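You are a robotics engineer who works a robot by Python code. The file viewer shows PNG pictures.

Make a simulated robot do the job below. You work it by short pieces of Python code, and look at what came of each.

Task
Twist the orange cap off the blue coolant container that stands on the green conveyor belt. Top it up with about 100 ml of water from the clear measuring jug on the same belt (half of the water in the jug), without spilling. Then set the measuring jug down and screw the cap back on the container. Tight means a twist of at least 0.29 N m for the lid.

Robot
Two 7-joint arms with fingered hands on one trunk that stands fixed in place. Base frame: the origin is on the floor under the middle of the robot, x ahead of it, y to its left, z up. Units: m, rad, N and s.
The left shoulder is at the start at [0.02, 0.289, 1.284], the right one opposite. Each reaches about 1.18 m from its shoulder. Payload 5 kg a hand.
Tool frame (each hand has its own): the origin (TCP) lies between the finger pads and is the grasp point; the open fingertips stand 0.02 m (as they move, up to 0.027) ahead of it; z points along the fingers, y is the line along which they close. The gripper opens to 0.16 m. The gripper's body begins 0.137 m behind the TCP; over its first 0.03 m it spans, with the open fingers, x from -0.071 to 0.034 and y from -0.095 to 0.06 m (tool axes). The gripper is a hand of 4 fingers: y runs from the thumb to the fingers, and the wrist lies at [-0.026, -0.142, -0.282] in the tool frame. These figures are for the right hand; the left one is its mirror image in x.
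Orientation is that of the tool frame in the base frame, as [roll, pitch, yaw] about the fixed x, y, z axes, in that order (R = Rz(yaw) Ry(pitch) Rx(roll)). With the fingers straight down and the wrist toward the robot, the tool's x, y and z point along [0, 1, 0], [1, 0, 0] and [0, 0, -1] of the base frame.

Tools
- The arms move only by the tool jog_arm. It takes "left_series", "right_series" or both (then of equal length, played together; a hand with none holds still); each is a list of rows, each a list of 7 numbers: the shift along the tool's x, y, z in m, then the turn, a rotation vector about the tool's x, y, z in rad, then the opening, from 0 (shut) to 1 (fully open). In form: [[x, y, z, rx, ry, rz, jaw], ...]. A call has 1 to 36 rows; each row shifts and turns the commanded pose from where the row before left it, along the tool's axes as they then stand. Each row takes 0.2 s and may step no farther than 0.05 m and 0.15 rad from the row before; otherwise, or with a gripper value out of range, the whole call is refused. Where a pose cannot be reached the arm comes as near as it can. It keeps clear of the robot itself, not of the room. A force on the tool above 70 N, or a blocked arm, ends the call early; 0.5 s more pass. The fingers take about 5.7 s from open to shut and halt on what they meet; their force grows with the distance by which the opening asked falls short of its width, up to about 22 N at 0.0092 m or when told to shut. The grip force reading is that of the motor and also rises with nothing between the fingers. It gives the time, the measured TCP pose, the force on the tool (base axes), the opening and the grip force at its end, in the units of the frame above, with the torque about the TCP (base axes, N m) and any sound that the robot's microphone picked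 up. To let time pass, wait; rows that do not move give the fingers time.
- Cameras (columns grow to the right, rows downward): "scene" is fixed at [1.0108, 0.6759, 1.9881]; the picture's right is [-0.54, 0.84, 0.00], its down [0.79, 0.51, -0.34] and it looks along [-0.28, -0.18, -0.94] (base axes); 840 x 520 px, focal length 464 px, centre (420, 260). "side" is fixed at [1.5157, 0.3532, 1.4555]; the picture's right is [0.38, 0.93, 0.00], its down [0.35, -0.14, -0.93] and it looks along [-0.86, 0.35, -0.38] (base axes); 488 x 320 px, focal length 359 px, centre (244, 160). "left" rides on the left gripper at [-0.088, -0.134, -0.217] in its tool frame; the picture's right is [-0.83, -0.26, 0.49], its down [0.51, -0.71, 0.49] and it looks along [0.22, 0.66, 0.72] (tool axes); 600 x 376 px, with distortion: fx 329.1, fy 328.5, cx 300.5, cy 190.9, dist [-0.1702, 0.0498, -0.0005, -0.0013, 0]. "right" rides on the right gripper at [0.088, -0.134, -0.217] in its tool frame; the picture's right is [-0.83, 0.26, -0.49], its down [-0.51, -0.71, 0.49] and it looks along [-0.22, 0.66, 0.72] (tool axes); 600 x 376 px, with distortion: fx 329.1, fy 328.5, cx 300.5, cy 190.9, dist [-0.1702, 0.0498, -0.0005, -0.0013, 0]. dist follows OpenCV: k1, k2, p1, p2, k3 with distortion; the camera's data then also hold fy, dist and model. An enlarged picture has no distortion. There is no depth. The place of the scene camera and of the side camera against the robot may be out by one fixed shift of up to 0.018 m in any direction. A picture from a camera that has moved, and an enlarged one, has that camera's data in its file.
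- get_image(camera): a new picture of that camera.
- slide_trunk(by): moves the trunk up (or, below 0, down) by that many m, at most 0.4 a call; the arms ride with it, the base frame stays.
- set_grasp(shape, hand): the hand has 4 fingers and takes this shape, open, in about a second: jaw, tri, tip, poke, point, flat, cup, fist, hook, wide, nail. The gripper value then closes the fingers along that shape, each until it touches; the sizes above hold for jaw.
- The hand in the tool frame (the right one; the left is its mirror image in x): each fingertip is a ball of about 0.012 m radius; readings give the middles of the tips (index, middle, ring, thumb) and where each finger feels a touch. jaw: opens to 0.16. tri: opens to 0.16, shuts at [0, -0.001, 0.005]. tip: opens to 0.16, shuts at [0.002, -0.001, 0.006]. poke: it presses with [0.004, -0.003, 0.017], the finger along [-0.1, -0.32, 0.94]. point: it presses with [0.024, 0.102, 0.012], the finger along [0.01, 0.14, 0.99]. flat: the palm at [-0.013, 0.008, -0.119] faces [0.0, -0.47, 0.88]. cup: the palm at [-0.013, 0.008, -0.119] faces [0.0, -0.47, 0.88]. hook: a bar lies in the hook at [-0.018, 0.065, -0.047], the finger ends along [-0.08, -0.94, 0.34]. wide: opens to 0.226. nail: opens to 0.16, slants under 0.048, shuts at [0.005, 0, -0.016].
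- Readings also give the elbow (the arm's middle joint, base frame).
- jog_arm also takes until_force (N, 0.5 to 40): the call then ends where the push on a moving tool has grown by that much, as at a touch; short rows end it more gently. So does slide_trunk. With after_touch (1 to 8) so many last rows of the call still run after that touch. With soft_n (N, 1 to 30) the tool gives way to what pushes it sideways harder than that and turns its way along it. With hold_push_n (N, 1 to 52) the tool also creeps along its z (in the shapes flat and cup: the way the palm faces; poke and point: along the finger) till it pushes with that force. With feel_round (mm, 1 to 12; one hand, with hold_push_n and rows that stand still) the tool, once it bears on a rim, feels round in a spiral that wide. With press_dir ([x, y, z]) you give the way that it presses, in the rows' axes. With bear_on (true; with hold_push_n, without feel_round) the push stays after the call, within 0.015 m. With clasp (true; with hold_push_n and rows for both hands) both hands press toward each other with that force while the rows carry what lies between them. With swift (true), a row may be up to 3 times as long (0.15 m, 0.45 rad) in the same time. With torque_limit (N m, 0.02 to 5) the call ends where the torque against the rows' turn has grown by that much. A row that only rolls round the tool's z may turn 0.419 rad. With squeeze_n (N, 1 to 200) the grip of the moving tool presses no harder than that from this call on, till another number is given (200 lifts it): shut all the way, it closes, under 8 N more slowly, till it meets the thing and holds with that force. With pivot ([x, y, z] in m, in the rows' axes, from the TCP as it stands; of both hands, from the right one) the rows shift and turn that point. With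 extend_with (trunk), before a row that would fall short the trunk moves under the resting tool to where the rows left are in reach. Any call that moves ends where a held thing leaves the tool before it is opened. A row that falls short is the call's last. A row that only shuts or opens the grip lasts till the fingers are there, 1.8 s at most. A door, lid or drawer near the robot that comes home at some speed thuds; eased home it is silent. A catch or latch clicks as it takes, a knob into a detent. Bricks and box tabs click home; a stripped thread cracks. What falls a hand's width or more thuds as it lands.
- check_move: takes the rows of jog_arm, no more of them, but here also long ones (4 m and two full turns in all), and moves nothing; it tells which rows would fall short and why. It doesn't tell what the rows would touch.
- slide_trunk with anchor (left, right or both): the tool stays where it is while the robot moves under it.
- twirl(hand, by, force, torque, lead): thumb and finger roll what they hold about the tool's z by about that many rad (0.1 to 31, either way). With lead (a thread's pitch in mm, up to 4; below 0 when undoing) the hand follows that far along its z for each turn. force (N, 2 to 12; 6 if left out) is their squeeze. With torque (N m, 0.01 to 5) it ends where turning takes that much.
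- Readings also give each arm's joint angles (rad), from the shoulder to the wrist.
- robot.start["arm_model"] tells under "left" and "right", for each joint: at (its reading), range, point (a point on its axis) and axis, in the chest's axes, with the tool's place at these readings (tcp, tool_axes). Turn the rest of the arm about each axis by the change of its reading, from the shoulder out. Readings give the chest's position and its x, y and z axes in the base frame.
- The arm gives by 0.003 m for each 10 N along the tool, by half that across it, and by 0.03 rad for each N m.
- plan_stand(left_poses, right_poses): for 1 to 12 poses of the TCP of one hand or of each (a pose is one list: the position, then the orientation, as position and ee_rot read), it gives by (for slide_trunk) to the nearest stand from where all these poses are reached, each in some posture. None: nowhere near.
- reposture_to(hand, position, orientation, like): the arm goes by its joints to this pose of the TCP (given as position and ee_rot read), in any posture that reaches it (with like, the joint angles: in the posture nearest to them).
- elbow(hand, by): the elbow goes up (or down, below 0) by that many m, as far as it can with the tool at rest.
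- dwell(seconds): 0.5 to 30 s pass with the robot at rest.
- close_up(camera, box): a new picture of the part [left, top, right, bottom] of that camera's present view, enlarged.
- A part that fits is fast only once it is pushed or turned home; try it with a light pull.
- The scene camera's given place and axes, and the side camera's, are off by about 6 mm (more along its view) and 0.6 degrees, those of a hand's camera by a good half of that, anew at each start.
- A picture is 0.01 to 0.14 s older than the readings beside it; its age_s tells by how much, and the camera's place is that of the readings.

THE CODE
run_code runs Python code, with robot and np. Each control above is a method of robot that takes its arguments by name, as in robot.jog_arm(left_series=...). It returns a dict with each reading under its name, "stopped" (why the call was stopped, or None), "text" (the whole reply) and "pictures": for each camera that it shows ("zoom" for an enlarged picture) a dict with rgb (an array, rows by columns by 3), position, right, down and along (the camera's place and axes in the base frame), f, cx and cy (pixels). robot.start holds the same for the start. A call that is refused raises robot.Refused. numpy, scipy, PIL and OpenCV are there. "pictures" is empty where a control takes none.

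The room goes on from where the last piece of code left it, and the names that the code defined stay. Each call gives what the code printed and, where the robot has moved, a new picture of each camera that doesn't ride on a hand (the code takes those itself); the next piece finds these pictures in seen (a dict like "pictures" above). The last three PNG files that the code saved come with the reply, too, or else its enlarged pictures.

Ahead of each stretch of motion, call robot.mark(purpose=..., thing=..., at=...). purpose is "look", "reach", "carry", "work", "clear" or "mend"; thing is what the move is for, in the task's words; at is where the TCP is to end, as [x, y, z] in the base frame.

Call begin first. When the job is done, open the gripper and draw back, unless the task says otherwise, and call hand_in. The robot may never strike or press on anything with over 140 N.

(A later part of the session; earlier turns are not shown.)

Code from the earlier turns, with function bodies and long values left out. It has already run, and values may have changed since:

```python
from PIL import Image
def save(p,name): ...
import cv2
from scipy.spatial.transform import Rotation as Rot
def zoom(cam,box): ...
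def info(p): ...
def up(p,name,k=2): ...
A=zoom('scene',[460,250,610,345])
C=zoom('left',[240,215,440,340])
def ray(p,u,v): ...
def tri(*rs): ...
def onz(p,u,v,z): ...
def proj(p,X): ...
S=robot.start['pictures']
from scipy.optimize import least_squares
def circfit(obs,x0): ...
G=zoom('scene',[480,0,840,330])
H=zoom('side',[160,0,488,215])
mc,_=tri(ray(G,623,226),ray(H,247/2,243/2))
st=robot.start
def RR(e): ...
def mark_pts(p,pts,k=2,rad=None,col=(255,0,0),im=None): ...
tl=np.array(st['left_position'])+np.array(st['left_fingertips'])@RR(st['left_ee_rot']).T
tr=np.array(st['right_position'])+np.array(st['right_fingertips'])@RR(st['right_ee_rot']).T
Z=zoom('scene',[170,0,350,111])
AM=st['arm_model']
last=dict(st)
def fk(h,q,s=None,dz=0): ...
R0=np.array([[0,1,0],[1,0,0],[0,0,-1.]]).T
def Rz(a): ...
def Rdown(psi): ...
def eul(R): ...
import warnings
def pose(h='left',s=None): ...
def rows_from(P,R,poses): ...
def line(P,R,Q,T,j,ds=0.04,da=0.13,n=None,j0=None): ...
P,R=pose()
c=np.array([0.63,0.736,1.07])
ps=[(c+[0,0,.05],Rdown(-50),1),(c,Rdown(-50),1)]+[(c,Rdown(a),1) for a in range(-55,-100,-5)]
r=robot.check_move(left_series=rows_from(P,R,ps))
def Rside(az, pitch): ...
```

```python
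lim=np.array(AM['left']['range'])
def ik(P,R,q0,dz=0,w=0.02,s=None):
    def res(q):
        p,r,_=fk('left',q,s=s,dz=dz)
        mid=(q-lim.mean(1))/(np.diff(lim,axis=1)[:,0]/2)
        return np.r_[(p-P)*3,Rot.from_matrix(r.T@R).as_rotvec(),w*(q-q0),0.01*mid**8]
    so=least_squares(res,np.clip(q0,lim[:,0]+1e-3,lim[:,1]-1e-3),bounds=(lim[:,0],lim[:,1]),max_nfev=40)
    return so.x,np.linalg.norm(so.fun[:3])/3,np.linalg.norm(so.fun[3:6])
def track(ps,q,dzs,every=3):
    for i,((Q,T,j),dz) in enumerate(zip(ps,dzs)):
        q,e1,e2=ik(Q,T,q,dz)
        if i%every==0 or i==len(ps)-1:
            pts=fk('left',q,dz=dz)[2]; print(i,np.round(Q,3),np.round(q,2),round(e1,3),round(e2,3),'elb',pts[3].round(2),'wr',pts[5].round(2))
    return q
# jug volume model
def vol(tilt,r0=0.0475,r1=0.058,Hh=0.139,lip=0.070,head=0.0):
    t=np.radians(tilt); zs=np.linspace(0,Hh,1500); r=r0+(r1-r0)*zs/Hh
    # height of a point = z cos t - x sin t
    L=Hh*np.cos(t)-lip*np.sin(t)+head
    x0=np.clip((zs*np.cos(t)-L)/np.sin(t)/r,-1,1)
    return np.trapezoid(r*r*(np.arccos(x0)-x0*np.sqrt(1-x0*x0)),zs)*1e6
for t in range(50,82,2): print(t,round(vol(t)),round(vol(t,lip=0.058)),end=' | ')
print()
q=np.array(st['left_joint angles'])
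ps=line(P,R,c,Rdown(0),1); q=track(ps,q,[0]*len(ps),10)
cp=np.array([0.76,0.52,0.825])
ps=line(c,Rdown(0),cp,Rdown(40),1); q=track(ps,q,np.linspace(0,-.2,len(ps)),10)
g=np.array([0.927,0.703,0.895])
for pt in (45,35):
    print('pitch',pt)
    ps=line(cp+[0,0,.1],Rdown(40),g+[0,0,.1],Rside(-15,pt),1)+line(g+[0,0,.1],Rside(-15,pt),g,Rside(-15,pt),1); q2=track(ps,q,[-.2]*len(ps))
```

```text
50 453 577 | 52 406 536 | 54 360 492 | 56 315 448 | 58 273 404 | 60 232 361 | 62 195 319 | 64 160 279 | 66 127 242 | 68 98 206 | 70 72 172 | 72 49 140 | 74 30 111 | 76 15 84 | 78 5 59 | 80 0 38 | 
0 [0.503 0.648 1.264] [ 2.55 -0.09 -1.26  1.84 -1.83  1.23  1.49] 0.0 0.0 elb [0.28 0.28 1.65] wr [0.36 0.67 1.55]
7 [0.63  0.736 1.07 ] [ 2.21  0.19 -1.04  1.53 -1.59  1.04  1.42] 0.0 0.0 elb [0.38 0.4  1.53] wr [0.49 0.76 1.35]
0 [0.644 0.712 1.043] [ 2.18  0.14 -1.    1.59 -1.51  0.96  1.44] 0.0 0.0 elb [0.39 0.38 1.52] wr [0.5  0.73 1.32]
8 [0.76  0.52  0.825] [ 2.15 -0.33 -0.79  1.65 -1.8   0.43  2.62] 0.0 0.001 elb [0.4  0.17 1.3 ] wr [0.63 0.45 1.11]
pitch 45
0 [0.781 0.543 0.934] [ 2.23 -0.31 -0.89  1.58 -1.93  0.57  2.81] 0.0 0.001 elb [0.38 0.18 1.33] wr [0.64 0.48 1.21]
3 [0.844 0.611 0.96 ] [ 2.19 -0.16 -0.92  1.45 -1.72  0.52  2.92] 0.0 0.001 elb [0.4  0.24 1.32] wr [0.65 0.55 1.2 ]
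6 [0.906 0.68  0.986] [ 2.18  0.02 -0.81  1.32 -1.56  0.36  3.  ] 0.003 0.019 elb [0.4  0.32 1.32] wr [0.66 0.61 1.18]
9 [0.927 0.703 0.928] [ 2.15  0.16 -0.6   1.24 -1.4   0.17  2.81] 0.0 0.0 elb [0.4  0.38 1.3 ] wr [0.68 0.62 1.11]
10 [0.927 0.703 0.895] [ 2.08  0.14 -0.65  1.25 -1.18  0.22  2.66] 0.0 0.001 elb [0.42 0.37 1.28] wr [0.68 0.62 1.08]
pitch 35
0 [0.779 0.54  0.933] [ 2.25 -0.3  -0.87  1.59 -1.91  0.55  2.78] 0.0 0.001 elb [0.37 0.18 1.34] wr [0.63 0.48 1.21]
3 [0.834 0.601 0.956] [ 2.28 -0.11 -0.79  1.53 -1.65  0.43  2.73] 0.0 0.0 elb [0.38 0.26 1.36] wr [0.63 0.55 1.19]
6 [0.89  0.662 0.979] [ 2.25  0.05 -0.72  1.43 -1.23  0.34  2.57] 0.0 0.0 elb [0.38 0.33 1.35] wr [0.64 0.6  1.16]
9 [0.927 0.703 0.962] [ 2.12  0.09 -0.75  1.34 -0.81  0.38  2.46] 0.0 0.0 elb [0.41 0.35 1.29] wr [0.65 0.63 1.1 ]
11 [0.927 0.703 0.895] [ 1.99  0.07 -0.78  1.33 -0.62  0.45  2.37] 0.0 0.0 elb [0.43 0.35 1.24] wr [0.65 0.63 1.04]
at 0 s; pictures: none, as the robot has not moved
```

```python
log=[]
def upd(r,show=True):
    global last
    last={**last,**{k:v for k,v in r.items() if k!='pictures'}}; log.append(r)
    if show:
        print('\n'.join(l for l in r['text'].split('\n') if not l.startswith('right_') and not l.startswith('chest axes')), '| stopped:',r['stopped'])
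    return r
cmd=list(pose())
def go(ps,show=True,check=True,**kw):
    global cmd
    rows=rows_from(cmd[0],cmd[1],ps)
    if check:
        ck=robot.check_move(left_series=rows)
        if 'would fall short' in ck['text']: print('CHECK',ck['text']); raise RuntimeError('falls short')
    r=upd(robot.jog_arm(left_series=rows,**kw),show)
    cmd=[np.array(ps[-1][0],float),ps[-1][1]] if not r['stopped'] and not kw.get('hold_push_n') else list(pose())
    return r
def ease(n): 
    t=np.arange(1,n+1)/n; return t*t*(3-2*t)
def bez(ctrl,Ra,Rb,j0,j1,n):
    from math import comb
    ctrl=np.array(ctrl,float); m=len(ctrl)-1; rv=Rot.from_matrix(Ra.T@Rb).as_rotvec()
    return [(sum(comb(m,i)*s**i*(1-s)**(m-i)*ctrl[i] for i in range(m+1)),Ra@Rot.from_rotvec(rv*s).as_matrix(),j0+(j1-j0)*s) for s in ease(n)]
def tips(s=None):
    s=s or last; P,R=pose('left',s); return P+np.array(s['left_fingertips'])@R.T
tgt=np.array([0.629,0.737,1.125])
robot.mark(purpose='reach',thing='orange cap',at=[0.629,0.737,1.07])
upd(robot.set_grasp(shape='tri',hand='left'))
ps=bez([cmd[0],tgt+[0,0,.09],tgt],cmd[1],Rdown(-70),1,0.55,16)
print(robot.check_move(left_series=rows_from(cmd[0],cmd[1],ps))['text'])
go(ps)
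def around(cam,X,w):
    p=robot.get_image(camera=cam)['pictures'][cam]; u,v=proj(p,X)[0]; Hh,W=p['rgb'].shape[:2]; h=w*Hh/W
    u=np.clip(u,w/2,W-w/2); v=np.clip(v,h/2,Hh-h/2)
    return zoom(cam,[int(u-w/2),int(v-h/2),int(u+w/2),int(v+h/2)])
X=np.array([0.627,0.737,1.09])
A1=around('scene',X,140);B1=around('side',X,90);C1=around('left',X,260)
Image.fromarray(mark_pts(A1,tips(),1,0.012)).save('a.png');Image.fromarray(mark_pts(B1,tips(),2,0.012)).save('b.png');Image.fromarray(mark_pts(C1,tips(),1.5,0.012)).save('c.png')
```

```text
t: 0.9
left_position: [0.4847, 0.6354, 1.2919]
left_ee_rot: [-3.139, 0.001, 1.574]
left_force: [-0.4, -0.1, -0.6]
left_wrist_torque: [0.06, 0.03, 0.02]
left_finger_gap: 0.1577
left_grip_force: 0.1
left_shape: tri
left_fingertips: [[-0.0157, 0.0907, 0.0058], [0.0148, 0.0926, 0.0061], [0.0454, -0.0108, -0.0838], [-0.0002, -0.0934, 0.0031]]
left_joint angles: [2.602, -0.14, -1.297, 1.871, -1.883, 1.264, 1.511]
left_elbow: [0.2571, 0.2584, 1.6658]
trunk travel left (down, up): [-0.286, 0.404]
chest position: [0.0074, 0.0034, 1.2834] | stopped: None
every row is in reach
left fingertips at the last pose, as now bent (base frame): [[0.646, 0.645, 1.122], [0.675, 0.655, 1.121], [0.667, 0.762, 1.211], [0.597, 0.823, 1.124]]
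t: 4.7
left_position: [0.6307, 0.7392, 1.1257]
left_ee_rot: [3.138, -0.002, 0.347]
left_force: [0.5, -0.6, 1.7]
left_wrist_torque: [0.04, 0.05, -0.05]
left_finger_gap: 0.0876
left_grip_force: 0.1
left_shape: tri
left_fingertips: [[-0.0143, 0.0559, 0.0057], [0.0152, 0.0553, 0.006], [0.0451, -0.0107, -0.0872], [0.0, -0.0584, 0.0038]]
left_joint angles: [2.089, 0.545, -0.883, 0.691, -2.072, 1.798, 0.958]
left_elbow: [0.3506, 0.5417, 1.4468]
left joints allow a turn about the tool's z of: [0.175, -2.094]
trunk travel left (down, up): [-0.286, 0.404]
chest position: [0.0097, 0.0051, 1.2836] | stopped: None
at 5 s; pictures: scene, side, a.png, b.png, c.png
```

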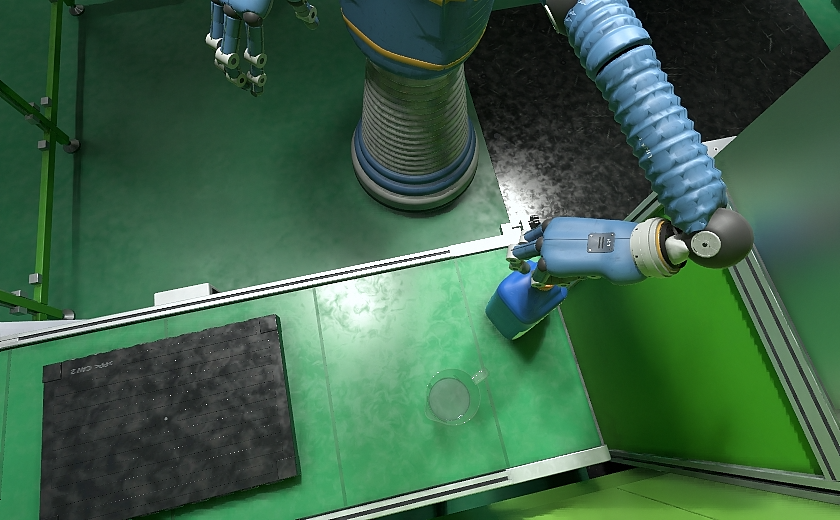

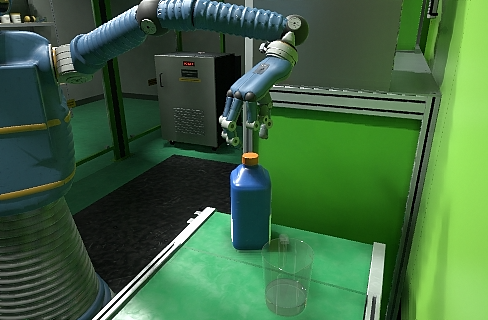

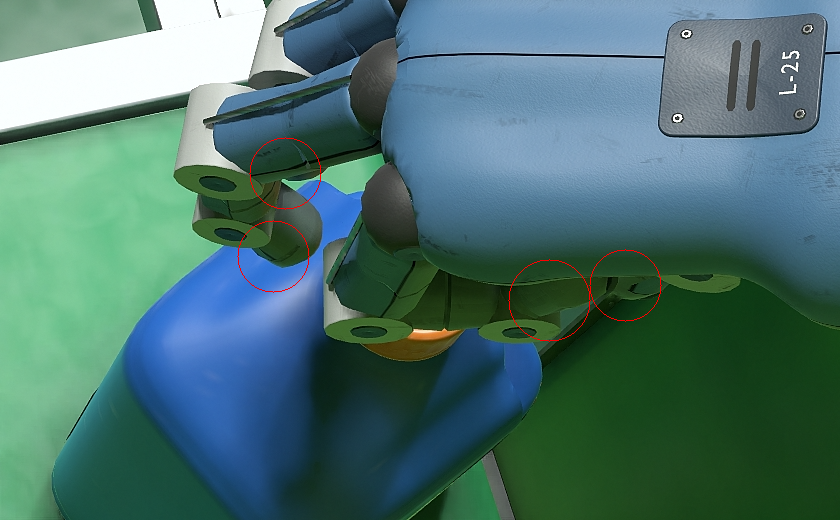

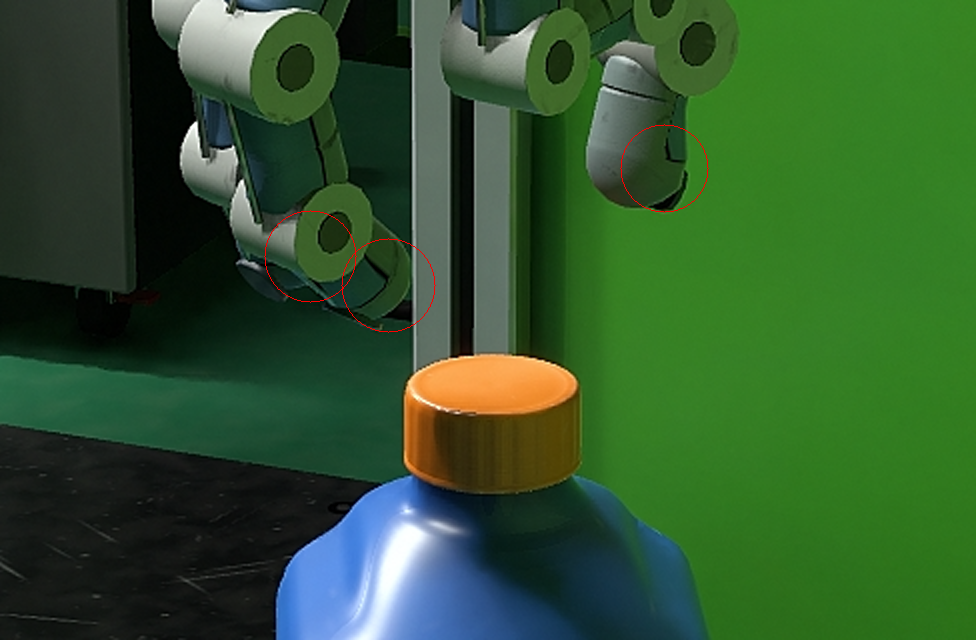

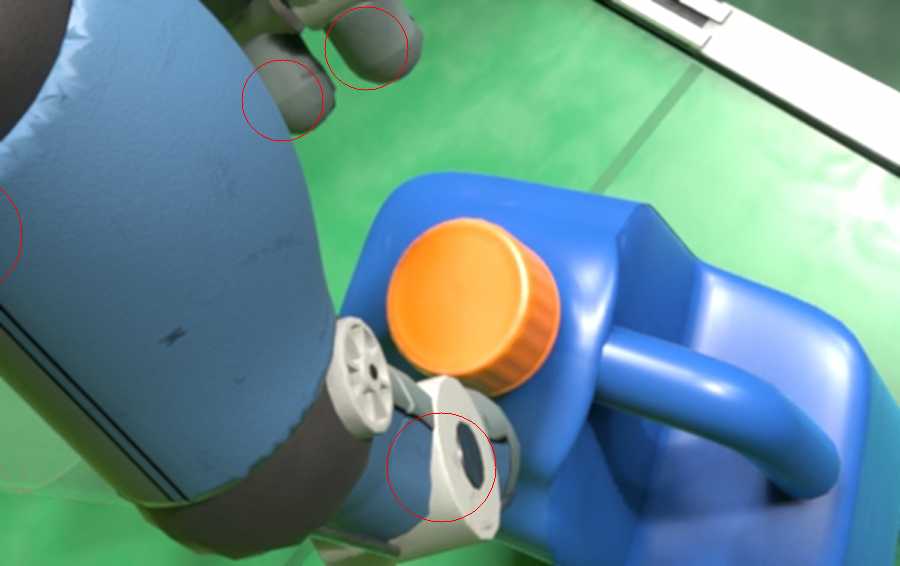

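```python
T=tips(); print(T)
print('mid tip AB',tri(ray(A1,288,232),ray(B1,366/2,276/2)))
print('mid tip BC',tri(ray(C1,295/1.5,93/1.5),ray(B1,366/2,276/2)))
print('mid tip AC',tri(ray(C1,295/1.5,93/1.5),ray(A1,288,232)))
print('cap AB',tri(ray(A,483,146),ray(B1,492/2,384/2)))
print('cap BC',tri(ray(C1,458/1.5,298/1.5),ray(B1,492/2,384/2)))
print('cap AC',tri(ray(C1,458/1.5,298/1.5),ray(A,483,146)))
print('cap CC',tri(ray(C1,458/1.5,298/1.5),ray(C,232/1.5,172/1.5)))
X=np.array([0.6246,0.7387,1.0717]); d=(X-B1['position'])@B1['along']; print('dia',177/2/B1['f']*d,'h',(493-415)/2/B1['f']*d/0.925)
```

```text
[[0.6363 0.6818 1.1202]
 [0.6638 0.6923 1.1199]
 [0.6692 0.7648 1.213 ]
 [0.6109 0.7941 1.1217]]
mid tip AB (array([0.6529, 0.6917, 1.1187]), [0.001, 0.001])
mid tip BC (array([0.6587, 0.69  , 1.1207]), [0.0015, 0.0015])
mid tip AC (array([0.6561, 0.6932, 1.1244]), [0.0008, 0.0008])
cap AB (array([0.6247, 0.7386, 1.0721]), [0.0008, 0.0008])
cap BC (array([0.6287, 0.7387, 1.0733]), [0.0025, 0.0025])
cap AC (array([0.6276, 0.7405, 1.0763]), [0.0016, 0.0016])
cap CC (array([0.6376, 0.7361, 1.0612]), [0.002, 0.002])
dia 0.04747507154237549 h 0.022617532938190795
at 5 s; pictures: none, as the robot has not moved
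```

```python
cmd=list(pose())
tgt=np.array([0.634,0.740,1.0685])
robot.mark(purpose='reach',thing='orange cap',at=tgt.tolist())
go(bez([cmd[0],tgt+[0,0,.03],tgt],cmd[1],Rdown(-70),0.55,0.42,6),show=True)
X=np.array([0.629,0.739,1.07])
B2=around('side',X,82);C2=around('left',X,220)
Image.fromarray(mark_pts(B2,tips(),2,0.012)).save('b.png');Image.fromarray(mark_pts(C2,tips(),1.5,0.012)).save('c.png')
```

```text
t: 6.4
left_position: [0.6341, 0.7393, 1.0685]
left_ee_rot: [-3.141, 0.0, 0.348]
left_force: [-0.7, 0.7, 0.4]
left_wrist_torque: [-0.05, -0.02, 0.02]
left_finger_gap: 0.0641
left_grip_force: 0.1
left_shape: tri
left_fingertips: [[-0.0149, 0.045, 0.0075], [0.0155, 0.0446, 0.0063], [0.0451, -0.0107, -0.0872], [-0.0001, -0.0451, 0.0052]]
left_joint angles: [2.028, 0.553, -0.834, 0.721, -2.075, 1.731, 0.913]
left_elbow: [0.3625, 0.547, 1.4237]
left joints allow a turn about the tool's z of: [0.175, -2.443]
trunk travel left (down, up): [-0.286, 0.404]
chest position: [0.0099, 0.0055, 1.2835] | stopped: None
at 6 s; pictures: scene, side, b.png, c.png
```

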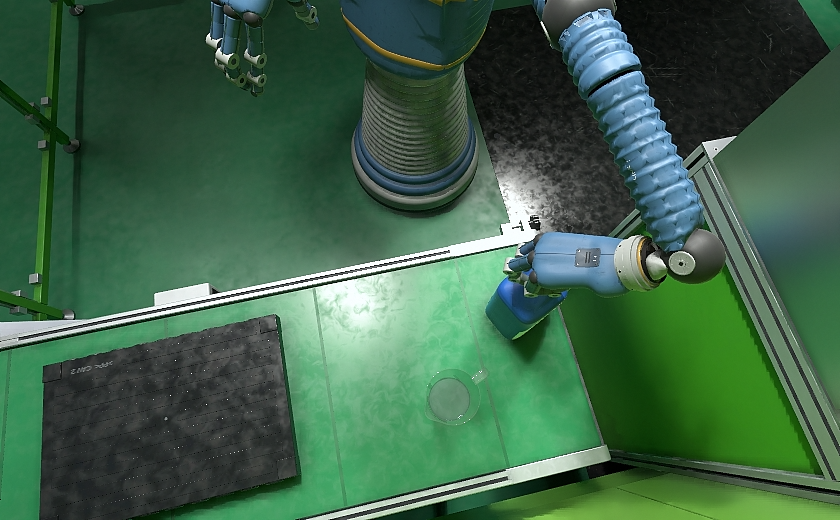

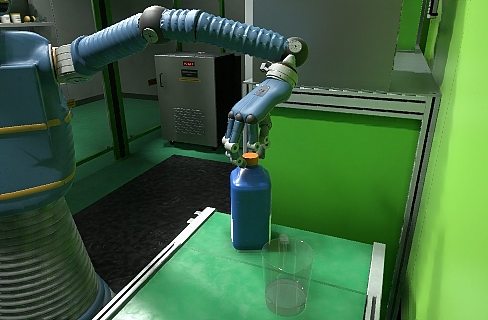

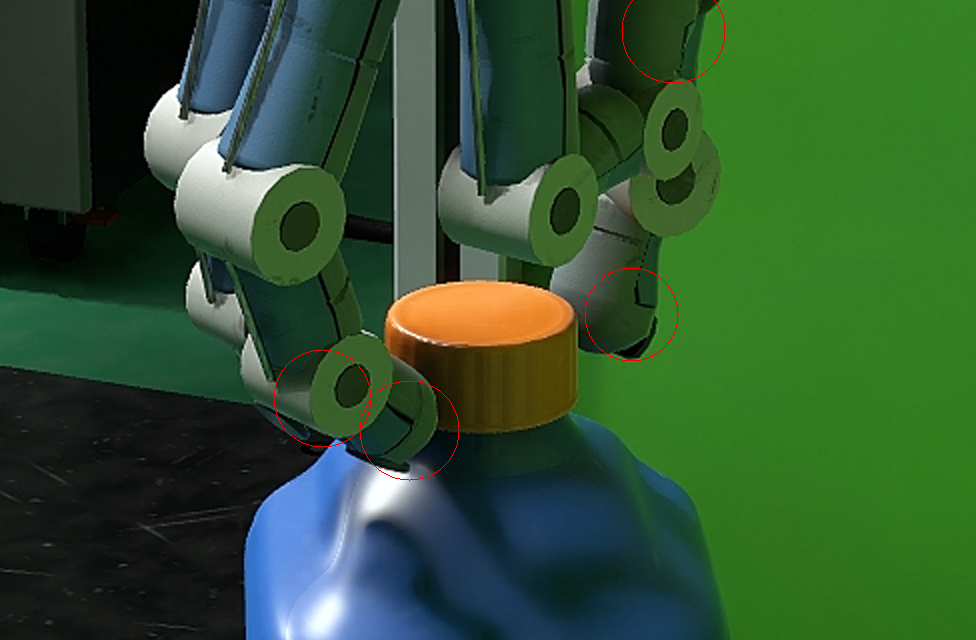

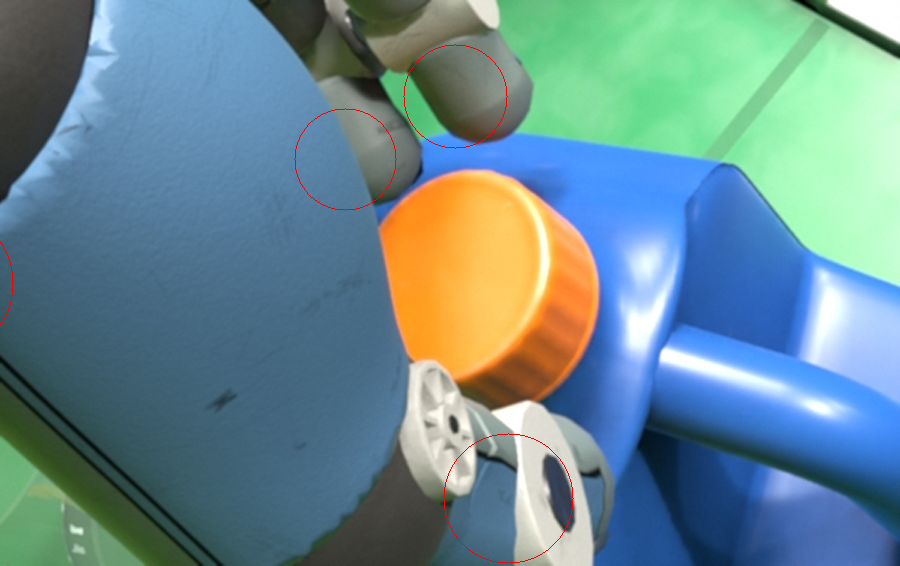

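```python
Q=cmd[0]+cmd[1]@np.array([0,-0.0025,-0.0005])
robot.mark(purpose='reach',thing='orange cap',at=Q.tolist())
go([(Q,cmd[1],0.38),(Q,cmd[1],0)]+[(Q,cmd[1],0)]*3)
B2=around('side',X,82);C2=around('left',X,220)
Image.fromarray(mark_pts(B2,tips(),2,0.012)).save('b.png');Image.fromarray(mark_pts(C2,tips(),1.5,0.012)).save('c.png')
```

```text
t: 9.9
left_position: [0.6312, 0.7396, 1.0675]
left_ee_rot: [-3.136, 0.002, 0.348]
left_force: [0.9, 0.3, -2.6]
left_mean force: [0.05, -0.8, -0.32]
left_wrist_torque: [0.05, 0.0, -0.01]
left_finger_gap: 0.0399
left_grip_force: 21.7
left_shape: tri
left_fingertips: [[-0.0155, 0.031, 0.0059], [0.0154, 0.0334, 0.0067], [0.0444, -0.0082, -0.1031], [-0.0003, -0.0312, 0.0044]]
left_touch: [[-0.0088, 0.0242, 0.0062], [0.0115, 0.0255, 0.0056], -, [0.0022, -0.0203, 0.0043]]
left_joint angles: [2.035, 0.548, -0.841, 0.735, -2.079, 1.728, 0.906]
left_elbow: [0.3598, 0.5458, 1.4268]
left joints allow a turn about the tool's z of: [0.175, -2.443]
trunk travel left (down, up): [-0.286, 0.404]
chest position: [0.0096, 0.0053, 1.2838] | stopped: None
at 10 s; pictures: scene, side, b.png, c.png
```

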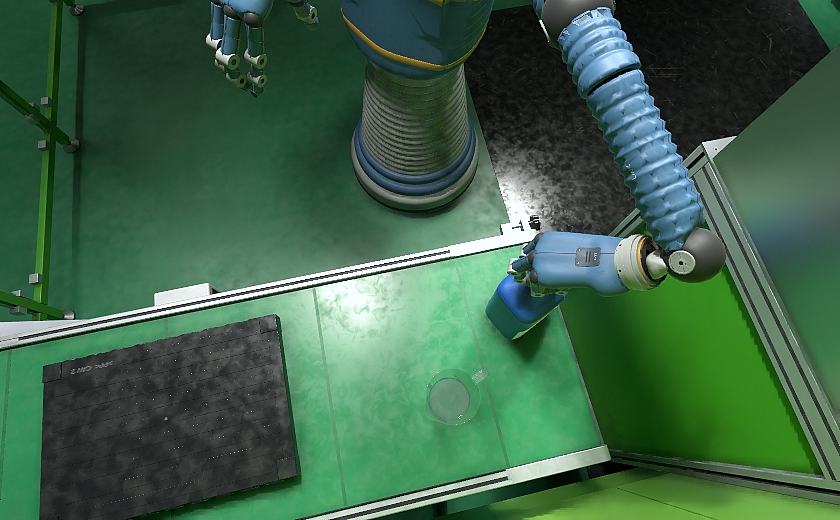

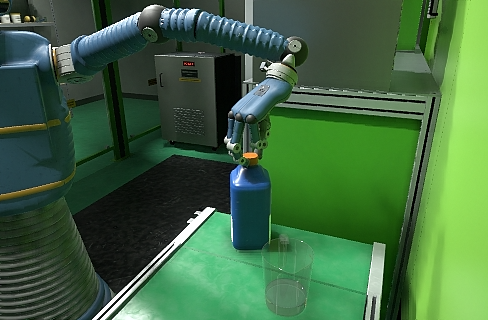

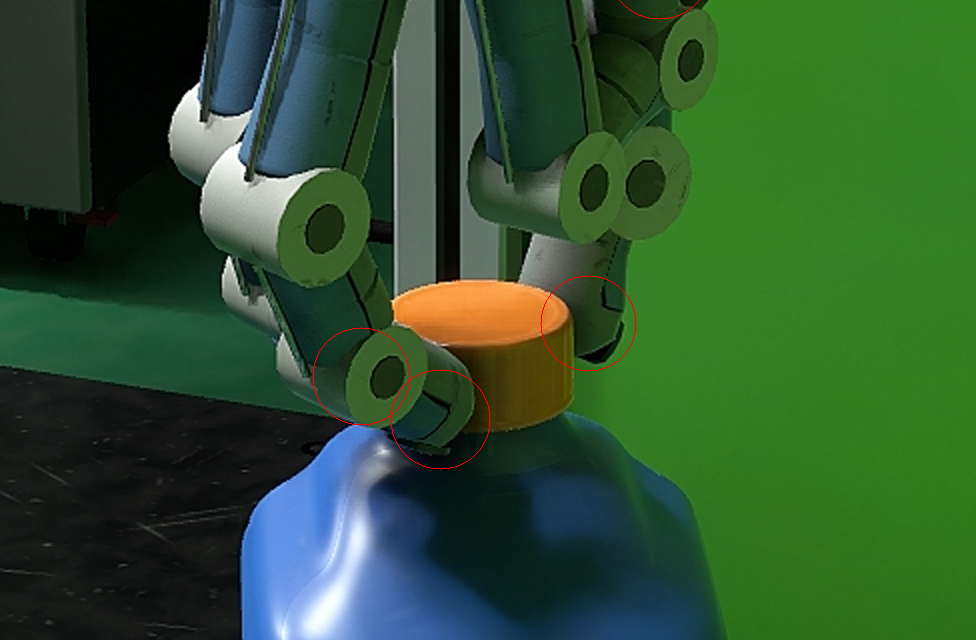

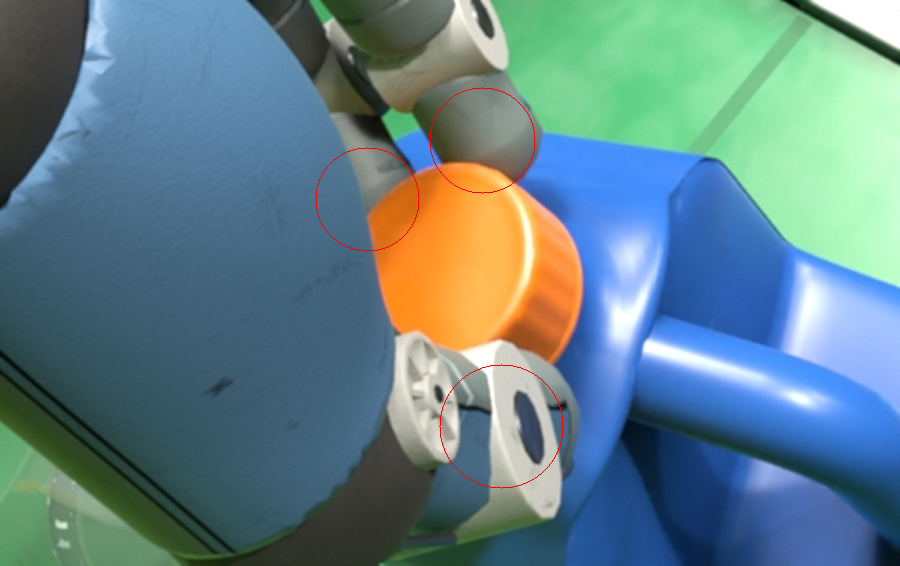

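```python
print(last['left_touch'])
def capc(s=None):
    s=s or last
    t=np.array([x for x in s['left_touch'] if isinstance(x,(list,tuple,np.ndarray))],float) if not isinstance(s['left_touch'],str) else np.array(eval(s['left_touch'].replace(' -,','').replace('[-, ','[').replace(', -]',']')))
    so=least_squares(lambda x:np.hypot(t[:,0]-x[0],t[:,1]-x[1])-x[2],[0,0,.024]); return so.x
cc=capc(); P,R=pose(); axis0=P+R@[cc[0],cc[1],0]; print(cc,axis0)
Bref=zoom('side',[190,140,370,258]); Aref=zoom('scene',[460,250,610,345])
robot.mark(purpose='work',thing='orange cap',at=P.tolist())
rows=[[0,0,0,0,0,0,0]]*3+[[0,0,0,0,0,-0.05,0]]*5
r=upd(robot.jog_arm(left_series=rows,hold_push_n=15,pivot=[float(cc[0]),float(cc[1]),0.0]))
B3=zoom('side',[190,140,370,258]); A3=zoom('scene',[460,250,610,345])
Image.fromarray(np.hstack([Bref['rgb'],B3['rgb']])).save('b.png'); Image.fromarray(np.hstack([Aref['rgb'][:,100:650],A3['rgb'][:,100:650]])).save('a.png')
up(around('left',X,220),'c.png',1.5)
```

```text
[[-0.0088, 0.0242, 0.0062], [0.0115, 0.0255, 0.0056], None, [0.0022, -0.0203, 0.0043]]
[0.0027 0.0034 0.0237] [0.6349 0.7373 1.0675]
t: 12.2
left_position: [0.6309, 0.7365, 1.0669]
left_ee_rot: [-3.141, -0.002, 0.584]
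left_force: [-3.3, 0.6, 15.3]
left_wrist_torque: [0.01, -0.04, -0.5]
left_finger_gap: 0.0396
left_grip_force: 22.0
left_shape: tri
left_fingertips: [[-0.0156, 0.0284, 0.006], [0.0154, 0.0334, 0.0067], [0.0451, -0.0068, -0.103], [0.0062, -0.0315, 0.0039]]
left_touch: [[-0.0109, 0.0201, 0.0057], [0.0118, 0.0239, 0.0065], -, [0.0062, -0.0208, 0.0034]]
left_joint angles: [2.114, 0.49, -0.888, 0.946, -2.007, 1.571, 0.984]
left_elbow: [0.359, 0.523, 1.4612]
left joints allow a turn about the tool's z of: [0.524, -2.094]
trunk travel left (down, up): [-0.286, 0.404]
chest position: [0.0089, 0.0047, 1.2839] | stopped: None
at 12 s; pictures: scene, side, b.png, a.png, c.png
```

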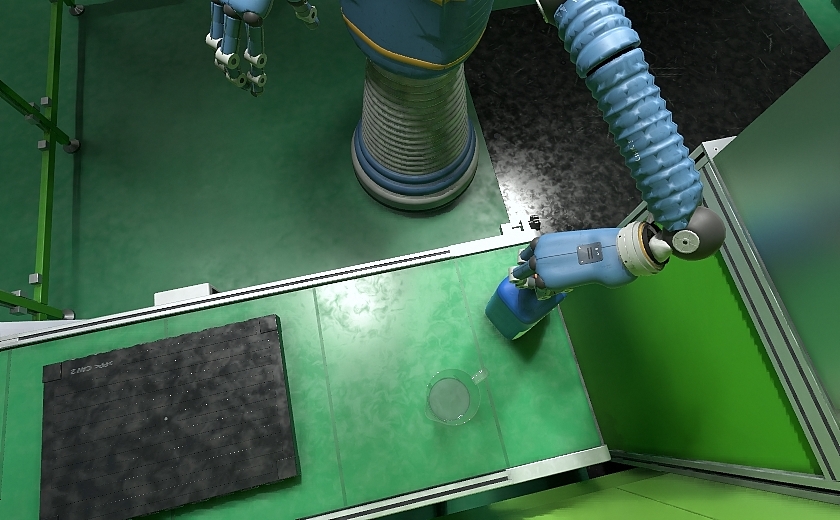

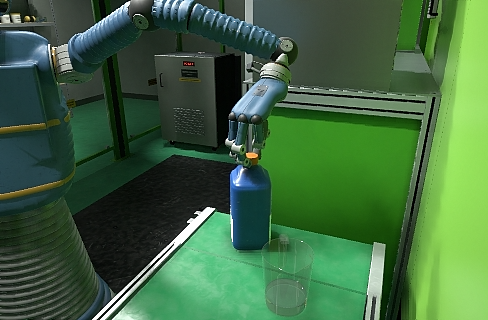

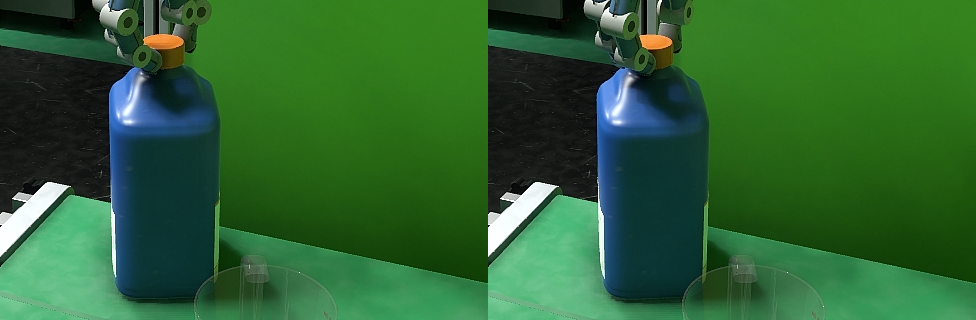

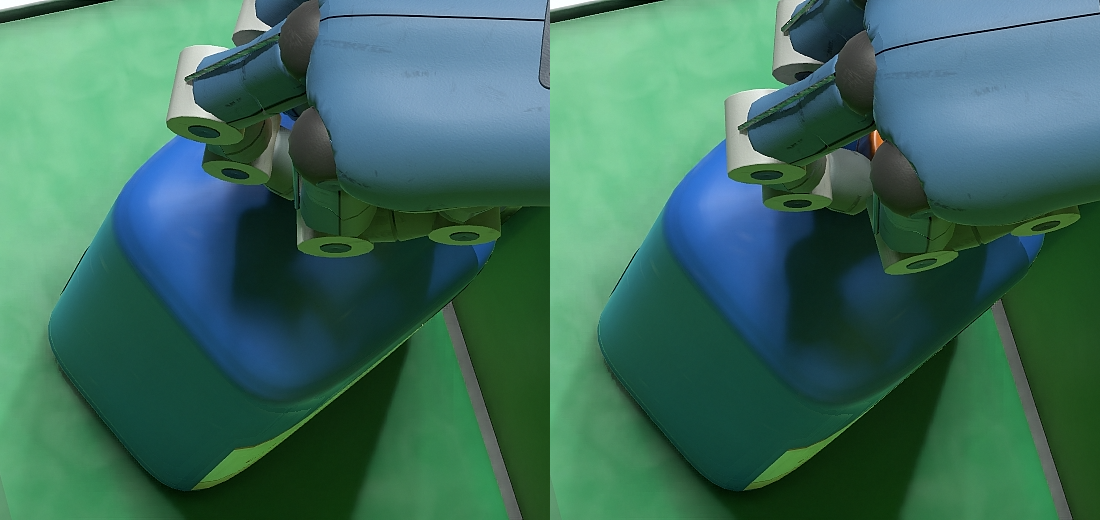

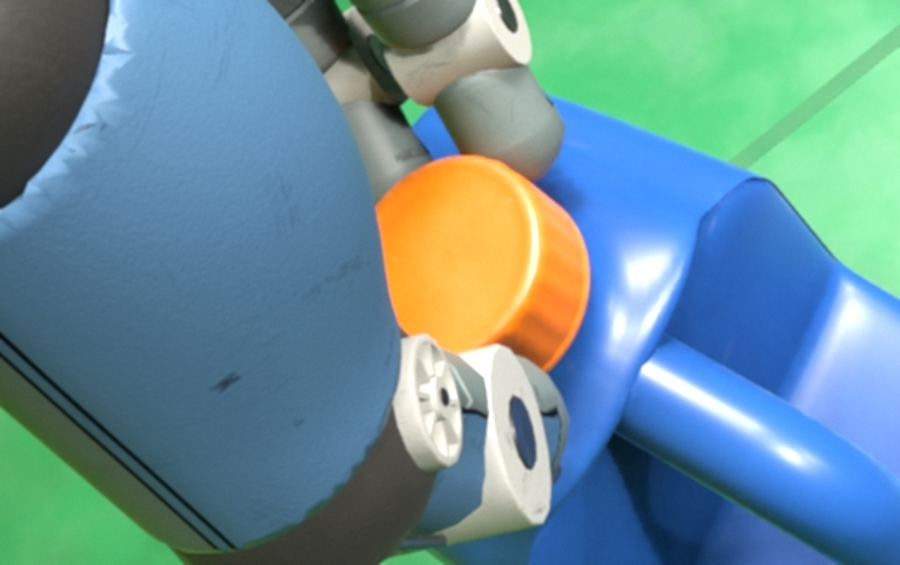

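```python
cc=capc(); P,R=pose(); print(cc,P+R@[cc[0],cc[1],0])
rows=[[0,0,0,0,0,-0.06,0]]*5
r=upd(robot.jog_arm(left_series=rows,hold_push_n=15,pivot=[float(cc[0]),float(cc[1]),0.0]))
def cmp():
    B3=zoom('side',[190,140,370,258]); A3=zoom('scene',[460,250,610,345])
    Image.fromarray(np.hstack([Bref['rgb'],B3['rgb']])).save('b.png'); Image.fromarray(np.hstack([Aref['rgb'][:,100:650],A3['rgb'][:,100:650]])).save('a.png')
    up(around('left',X,220),'c.png',1.5)
cmp(); cc=capc(); P,R=pose(); print(cc,P+R@[cc[0],cc[1],0])
```

```text
[0.0038 0.0022 0.0231] [0.6353 0.7367 1.0669]
t: 13.7
left_position: [0.633, 0.7379, 1.0672]
left_ee_rot: [-3.139, -0.004, 0.895]
left_force: [-0.2, 4.9, 14.7]
left_wrist_torque: [0.06, 0.1, -0.06]
left_finger_gap: 0.04
left_grip_force: 21.8
left_shape: tri
left_fingertips: [[-0.0152, 0.031, 0.0062], [0.0169, 0.031, 0.0051], [0.0451, -0.0068, -0.103], [-0.005, -0.0321, 0.0038]]
left_touch: [[-0.0099, 0.0235, 0.0062], [0.011, 0.0235, 0.0059], -, [-0.003, -0.0218, 0.0038]]
left_joint angles: [2.189, 0.408, -0.942, 1.173, -1.895, 1.382, 1.103]
left_elbow: [0.3572, 0.4923, 1.4997]
left joints allow a turn about the tool's z of: [0.698, -1.92]
trunk travel left (down, up): [-0.286, 0.404]
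chest position: [0.0094, 0.0047, 1.2839] | stopped: None
[0.0005 0.0019 0.024 ] [0.6348 0.7371 1.0672]
at 14 s; pictures: scene, side, b.png, a.png, c.png
```

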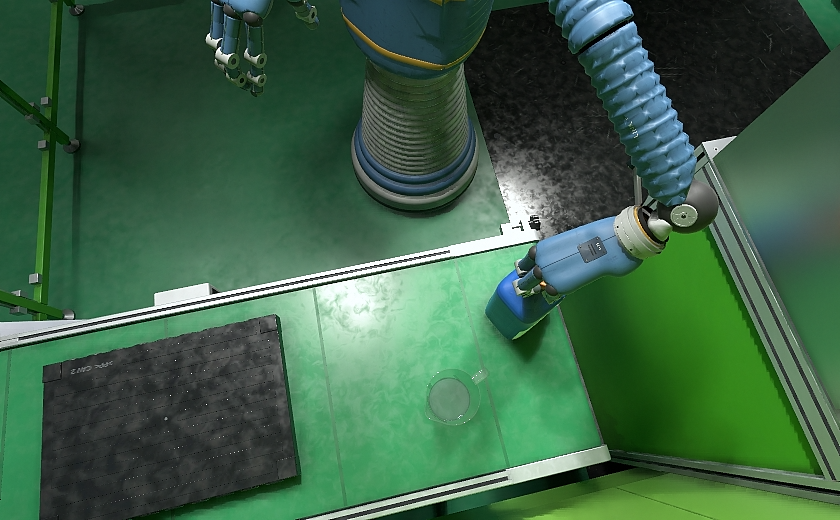

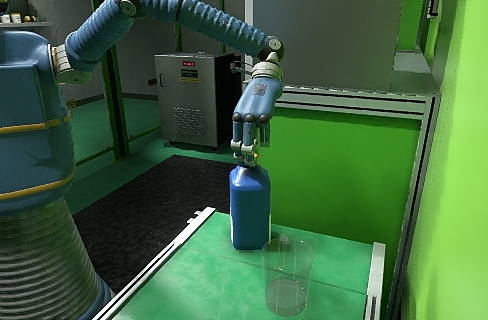

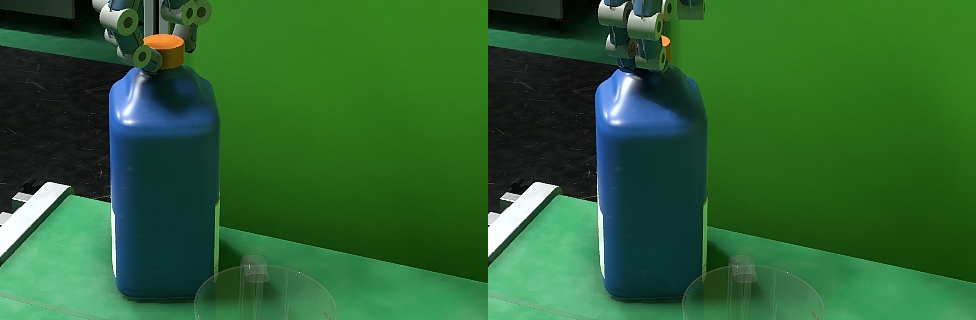

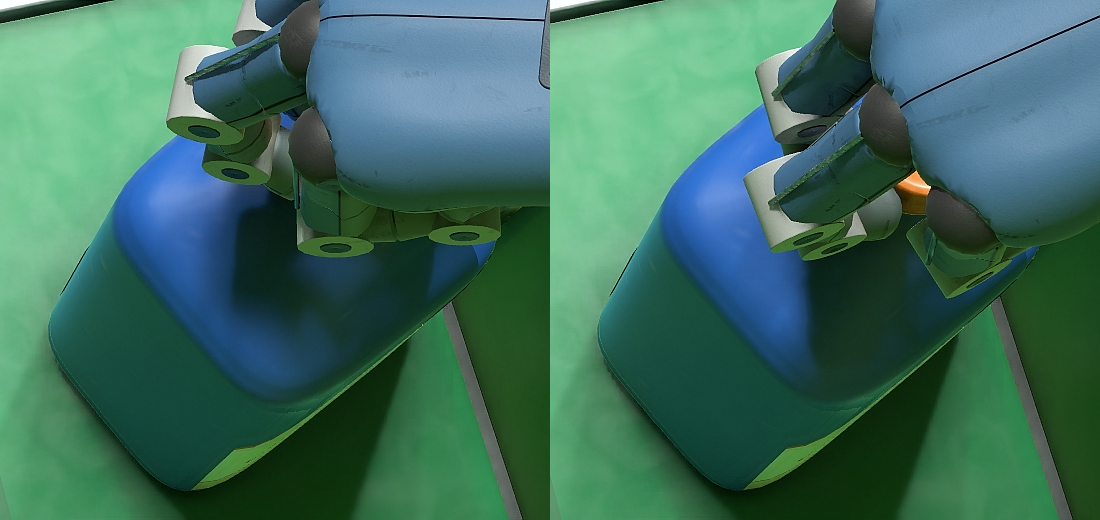

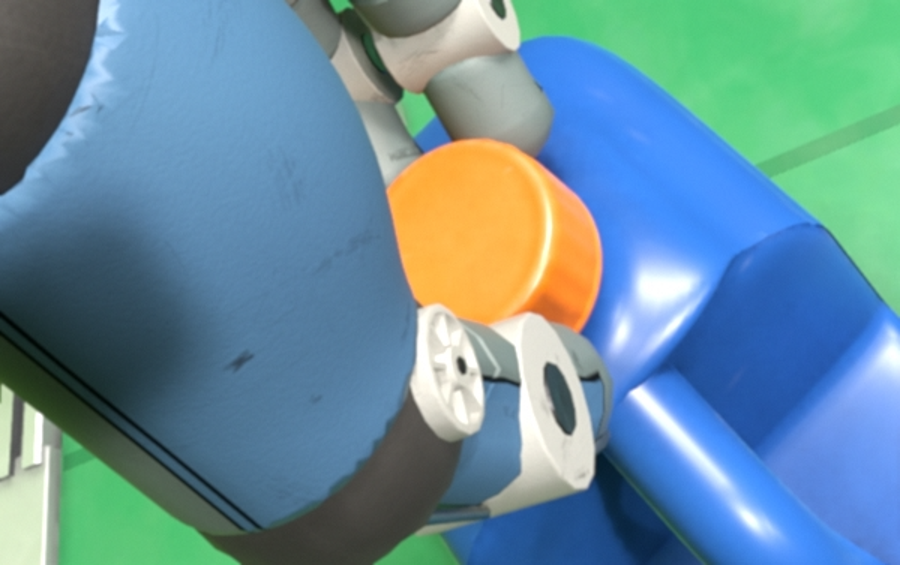

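```python
rows=[[-0.0018,-0.001,0,0,0,-0.08,0]]+[[0,0,0,0,0,-0.165,0]]*10+[[0,0,0,0,0,-0.08,0]]
print(robot.check_move(left_series=rows)['text'])
r=upd(robot.jog_arm(left_series=rows,hold_push_n=3,pivot=[0.0023,0.003,0.0]))
cmp(); cc=capc(); P,R=pose(); print(cc,P+R@[cc[0],cc[1],0])
```

```text
every row is in reach
left fingertips at the last pose, as now bent (base frame): [[0.656, 0.758, 1.054], [0.627, 0.772, 1.055], [0.586, 0.748, 1.163], [0.62, 0.705, 1.056]]
t: 16.7
left_position: [0.6324, 0.7328, 1.0684]
left_ee_rot: [3.135, 0.005, 2.712]
left_force: [-0.6, 1.9, 3.5]
left_wrist_torque: [-0.04, 0.0, -0.09]
left_finger_gap: 0.0387
left_grip_force: 21.9
left_shape: tri
left_fingertips: [[-0.016, 0.0305, 0.0057], [0.0158, 0.0331, 0.006], [0.0451, -0.0068, -0.103], [-0.0006, -0.0303, 0.0041]]
left_touch: [[-0.01, 0.0247, 0.0053], [0.0114, 0.0252, 0.0055], -, [0.0016, -0.0201, 0.0043]]
left_joint angles: [2.035, -0.208, -1.187, 1.721, -1.763, 0.621, 2.782]
left_elbow: [0.4263, 0.2298, 1.4713]
left joints allow a turn about the tool's z of: [2.618, 0.0]
trunk travel left (down, up): [-0.286, 0.404]
chest position: [0.0101, 0.0036, 1.2843] | stopped: None
[0.0012 0.0037 0.0238] [0.6329 0.7367 1.0684]
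at 17 s; pictures: scene, side, b.png, a.png, c.png
```

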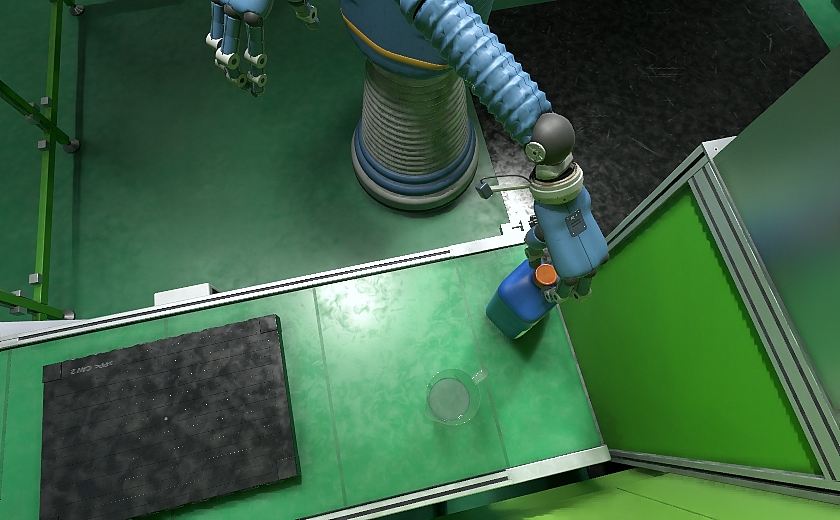

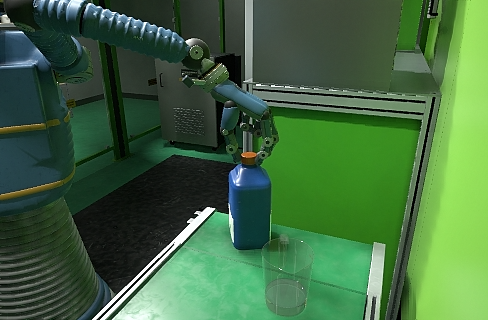

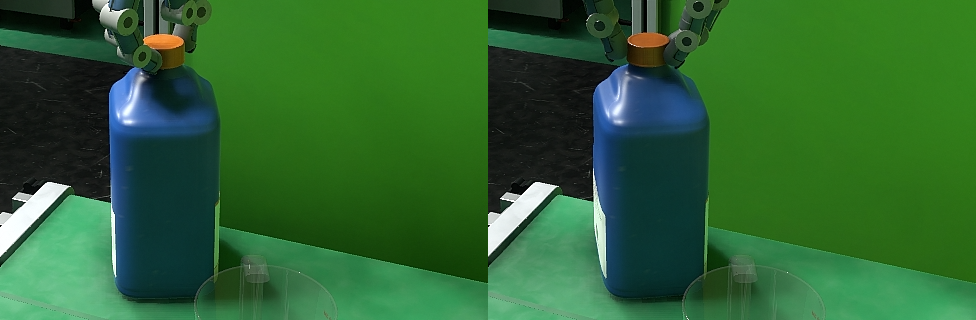

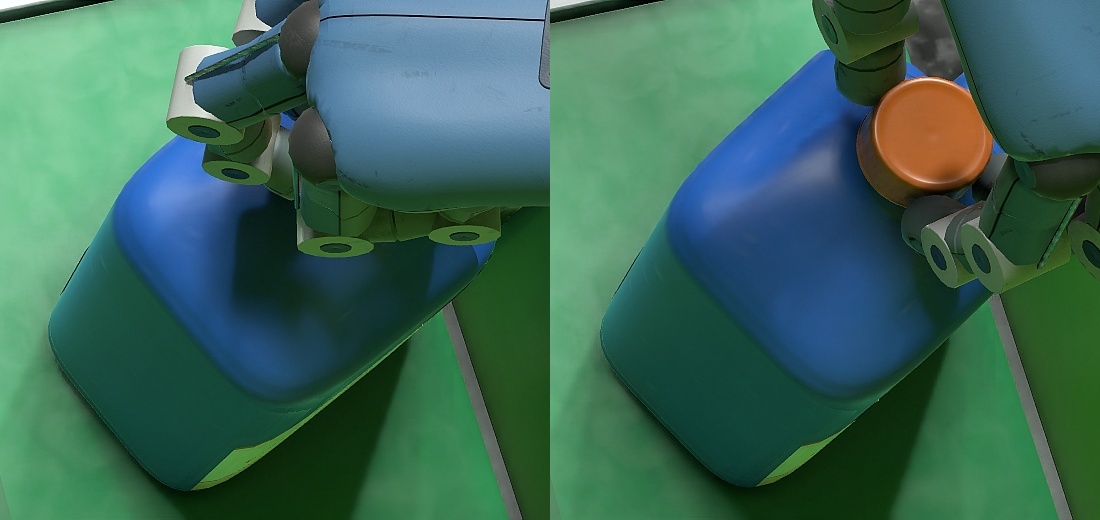

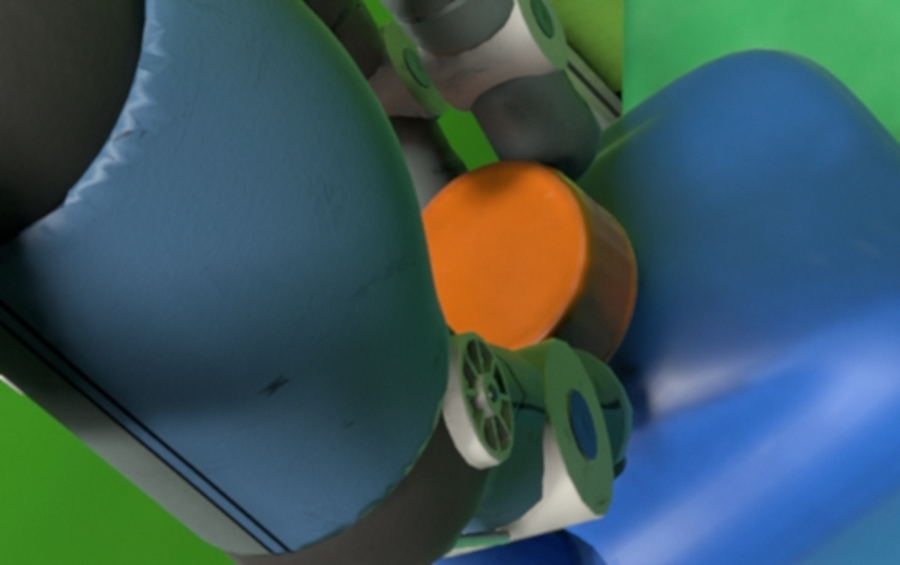

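```python
def psi(s=None):
    R=pose('left',s)[1]; return np.degrees(np.arctan2(R[1,1],R[0,1]))
OFF=np.array([0.001,0.003,0])
def rewind(axis,z,psi1,n=17,close=True,op=0.42):
    global cmd
    cmd=list(pose()); P,R=cmd; p0=psi()
    ps=[(P,R,op)]
    a0=P+R@OFF; a1=np.array([axis[0],axis[1],z])
    for k in range(1,n+1):
        s=k/n; T=Rdown(p0+(psi1-p0)*s); ps.append((a0+(a1-a0)*min(1,3*s)-T@OFF,T,op))
    r=go(ps,show=False)
    P,R=pose(); err=a1-(P+R@OFF); print('after rewind',P,psi(),'err',err,r['stopped'],last['left_force'])
    if close:
        Q=cmd[0]+err
        go([(Q,cmd[1],op-0.03),(Q,cmd[1],0),(Q,cmd[1],0),(Q,cmd[1],0)])
robot.mark(purpose='work',thing='orange cap',at=[0.632,0.741,1.072])
rewind([0.6335,0.738],1.072,-72)
cmp(); cc=capc(); P,R=pose(); print(cc,P+R@[cc[0],cc[1],0])
up(around('side',X,82),'b.png')
```

```text
after rewind [0.6329 0.7415 1.0696] -72.47051333035289 err [-0.0013 -0.0009  0.0024] None [-0.2, 0.5, -0.7]
t: 24.3
left_position: [0.6334, 0.7386, 1.0731]
left_ee_rot: [-3.14, 0.007, 0.311]
left_force: [0.7, -0.8, -0.1]
left_mean force: [0.71, -1.5, 0.1]
left_wrist_torque: [0.0, -0.07, -0.08]
left_finger_gap: 0.0397
left_grip_force: 22.1
left_shape: tri
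left_fingertips: [[-0.015, 0.032, 0.006], [0.016, 0.0314, 0.0055], [0.0446, -0.0078, -0.1017], [-0.0001, -0.0329, 0.0044]]
left_touch: [[-0.0107, 0.024, 0.0063], [0.011, 0.0223, 0.0057], -, [-0.0014, -0.0225, 0.0034]]
left_joint angles: [2.012, 0.562, -0.833, 0.675, -2.082, 1.768, 0.909]
left_elbow: [0.3565, 0.5494, 1.4203]
left joints allow a turn about the tool's z of: [0.175, -2.443]
trunk travel left (down, up): [-0.286, 0.404]
chest position: [0.0102, 0.0047, 1.284] | stopped: None
[-0.0015  0.0017  0.0242] [0.6324 0.7366 1.0731]
at 24 s; pictures: scene, side, a.png, c.png, b.png
```

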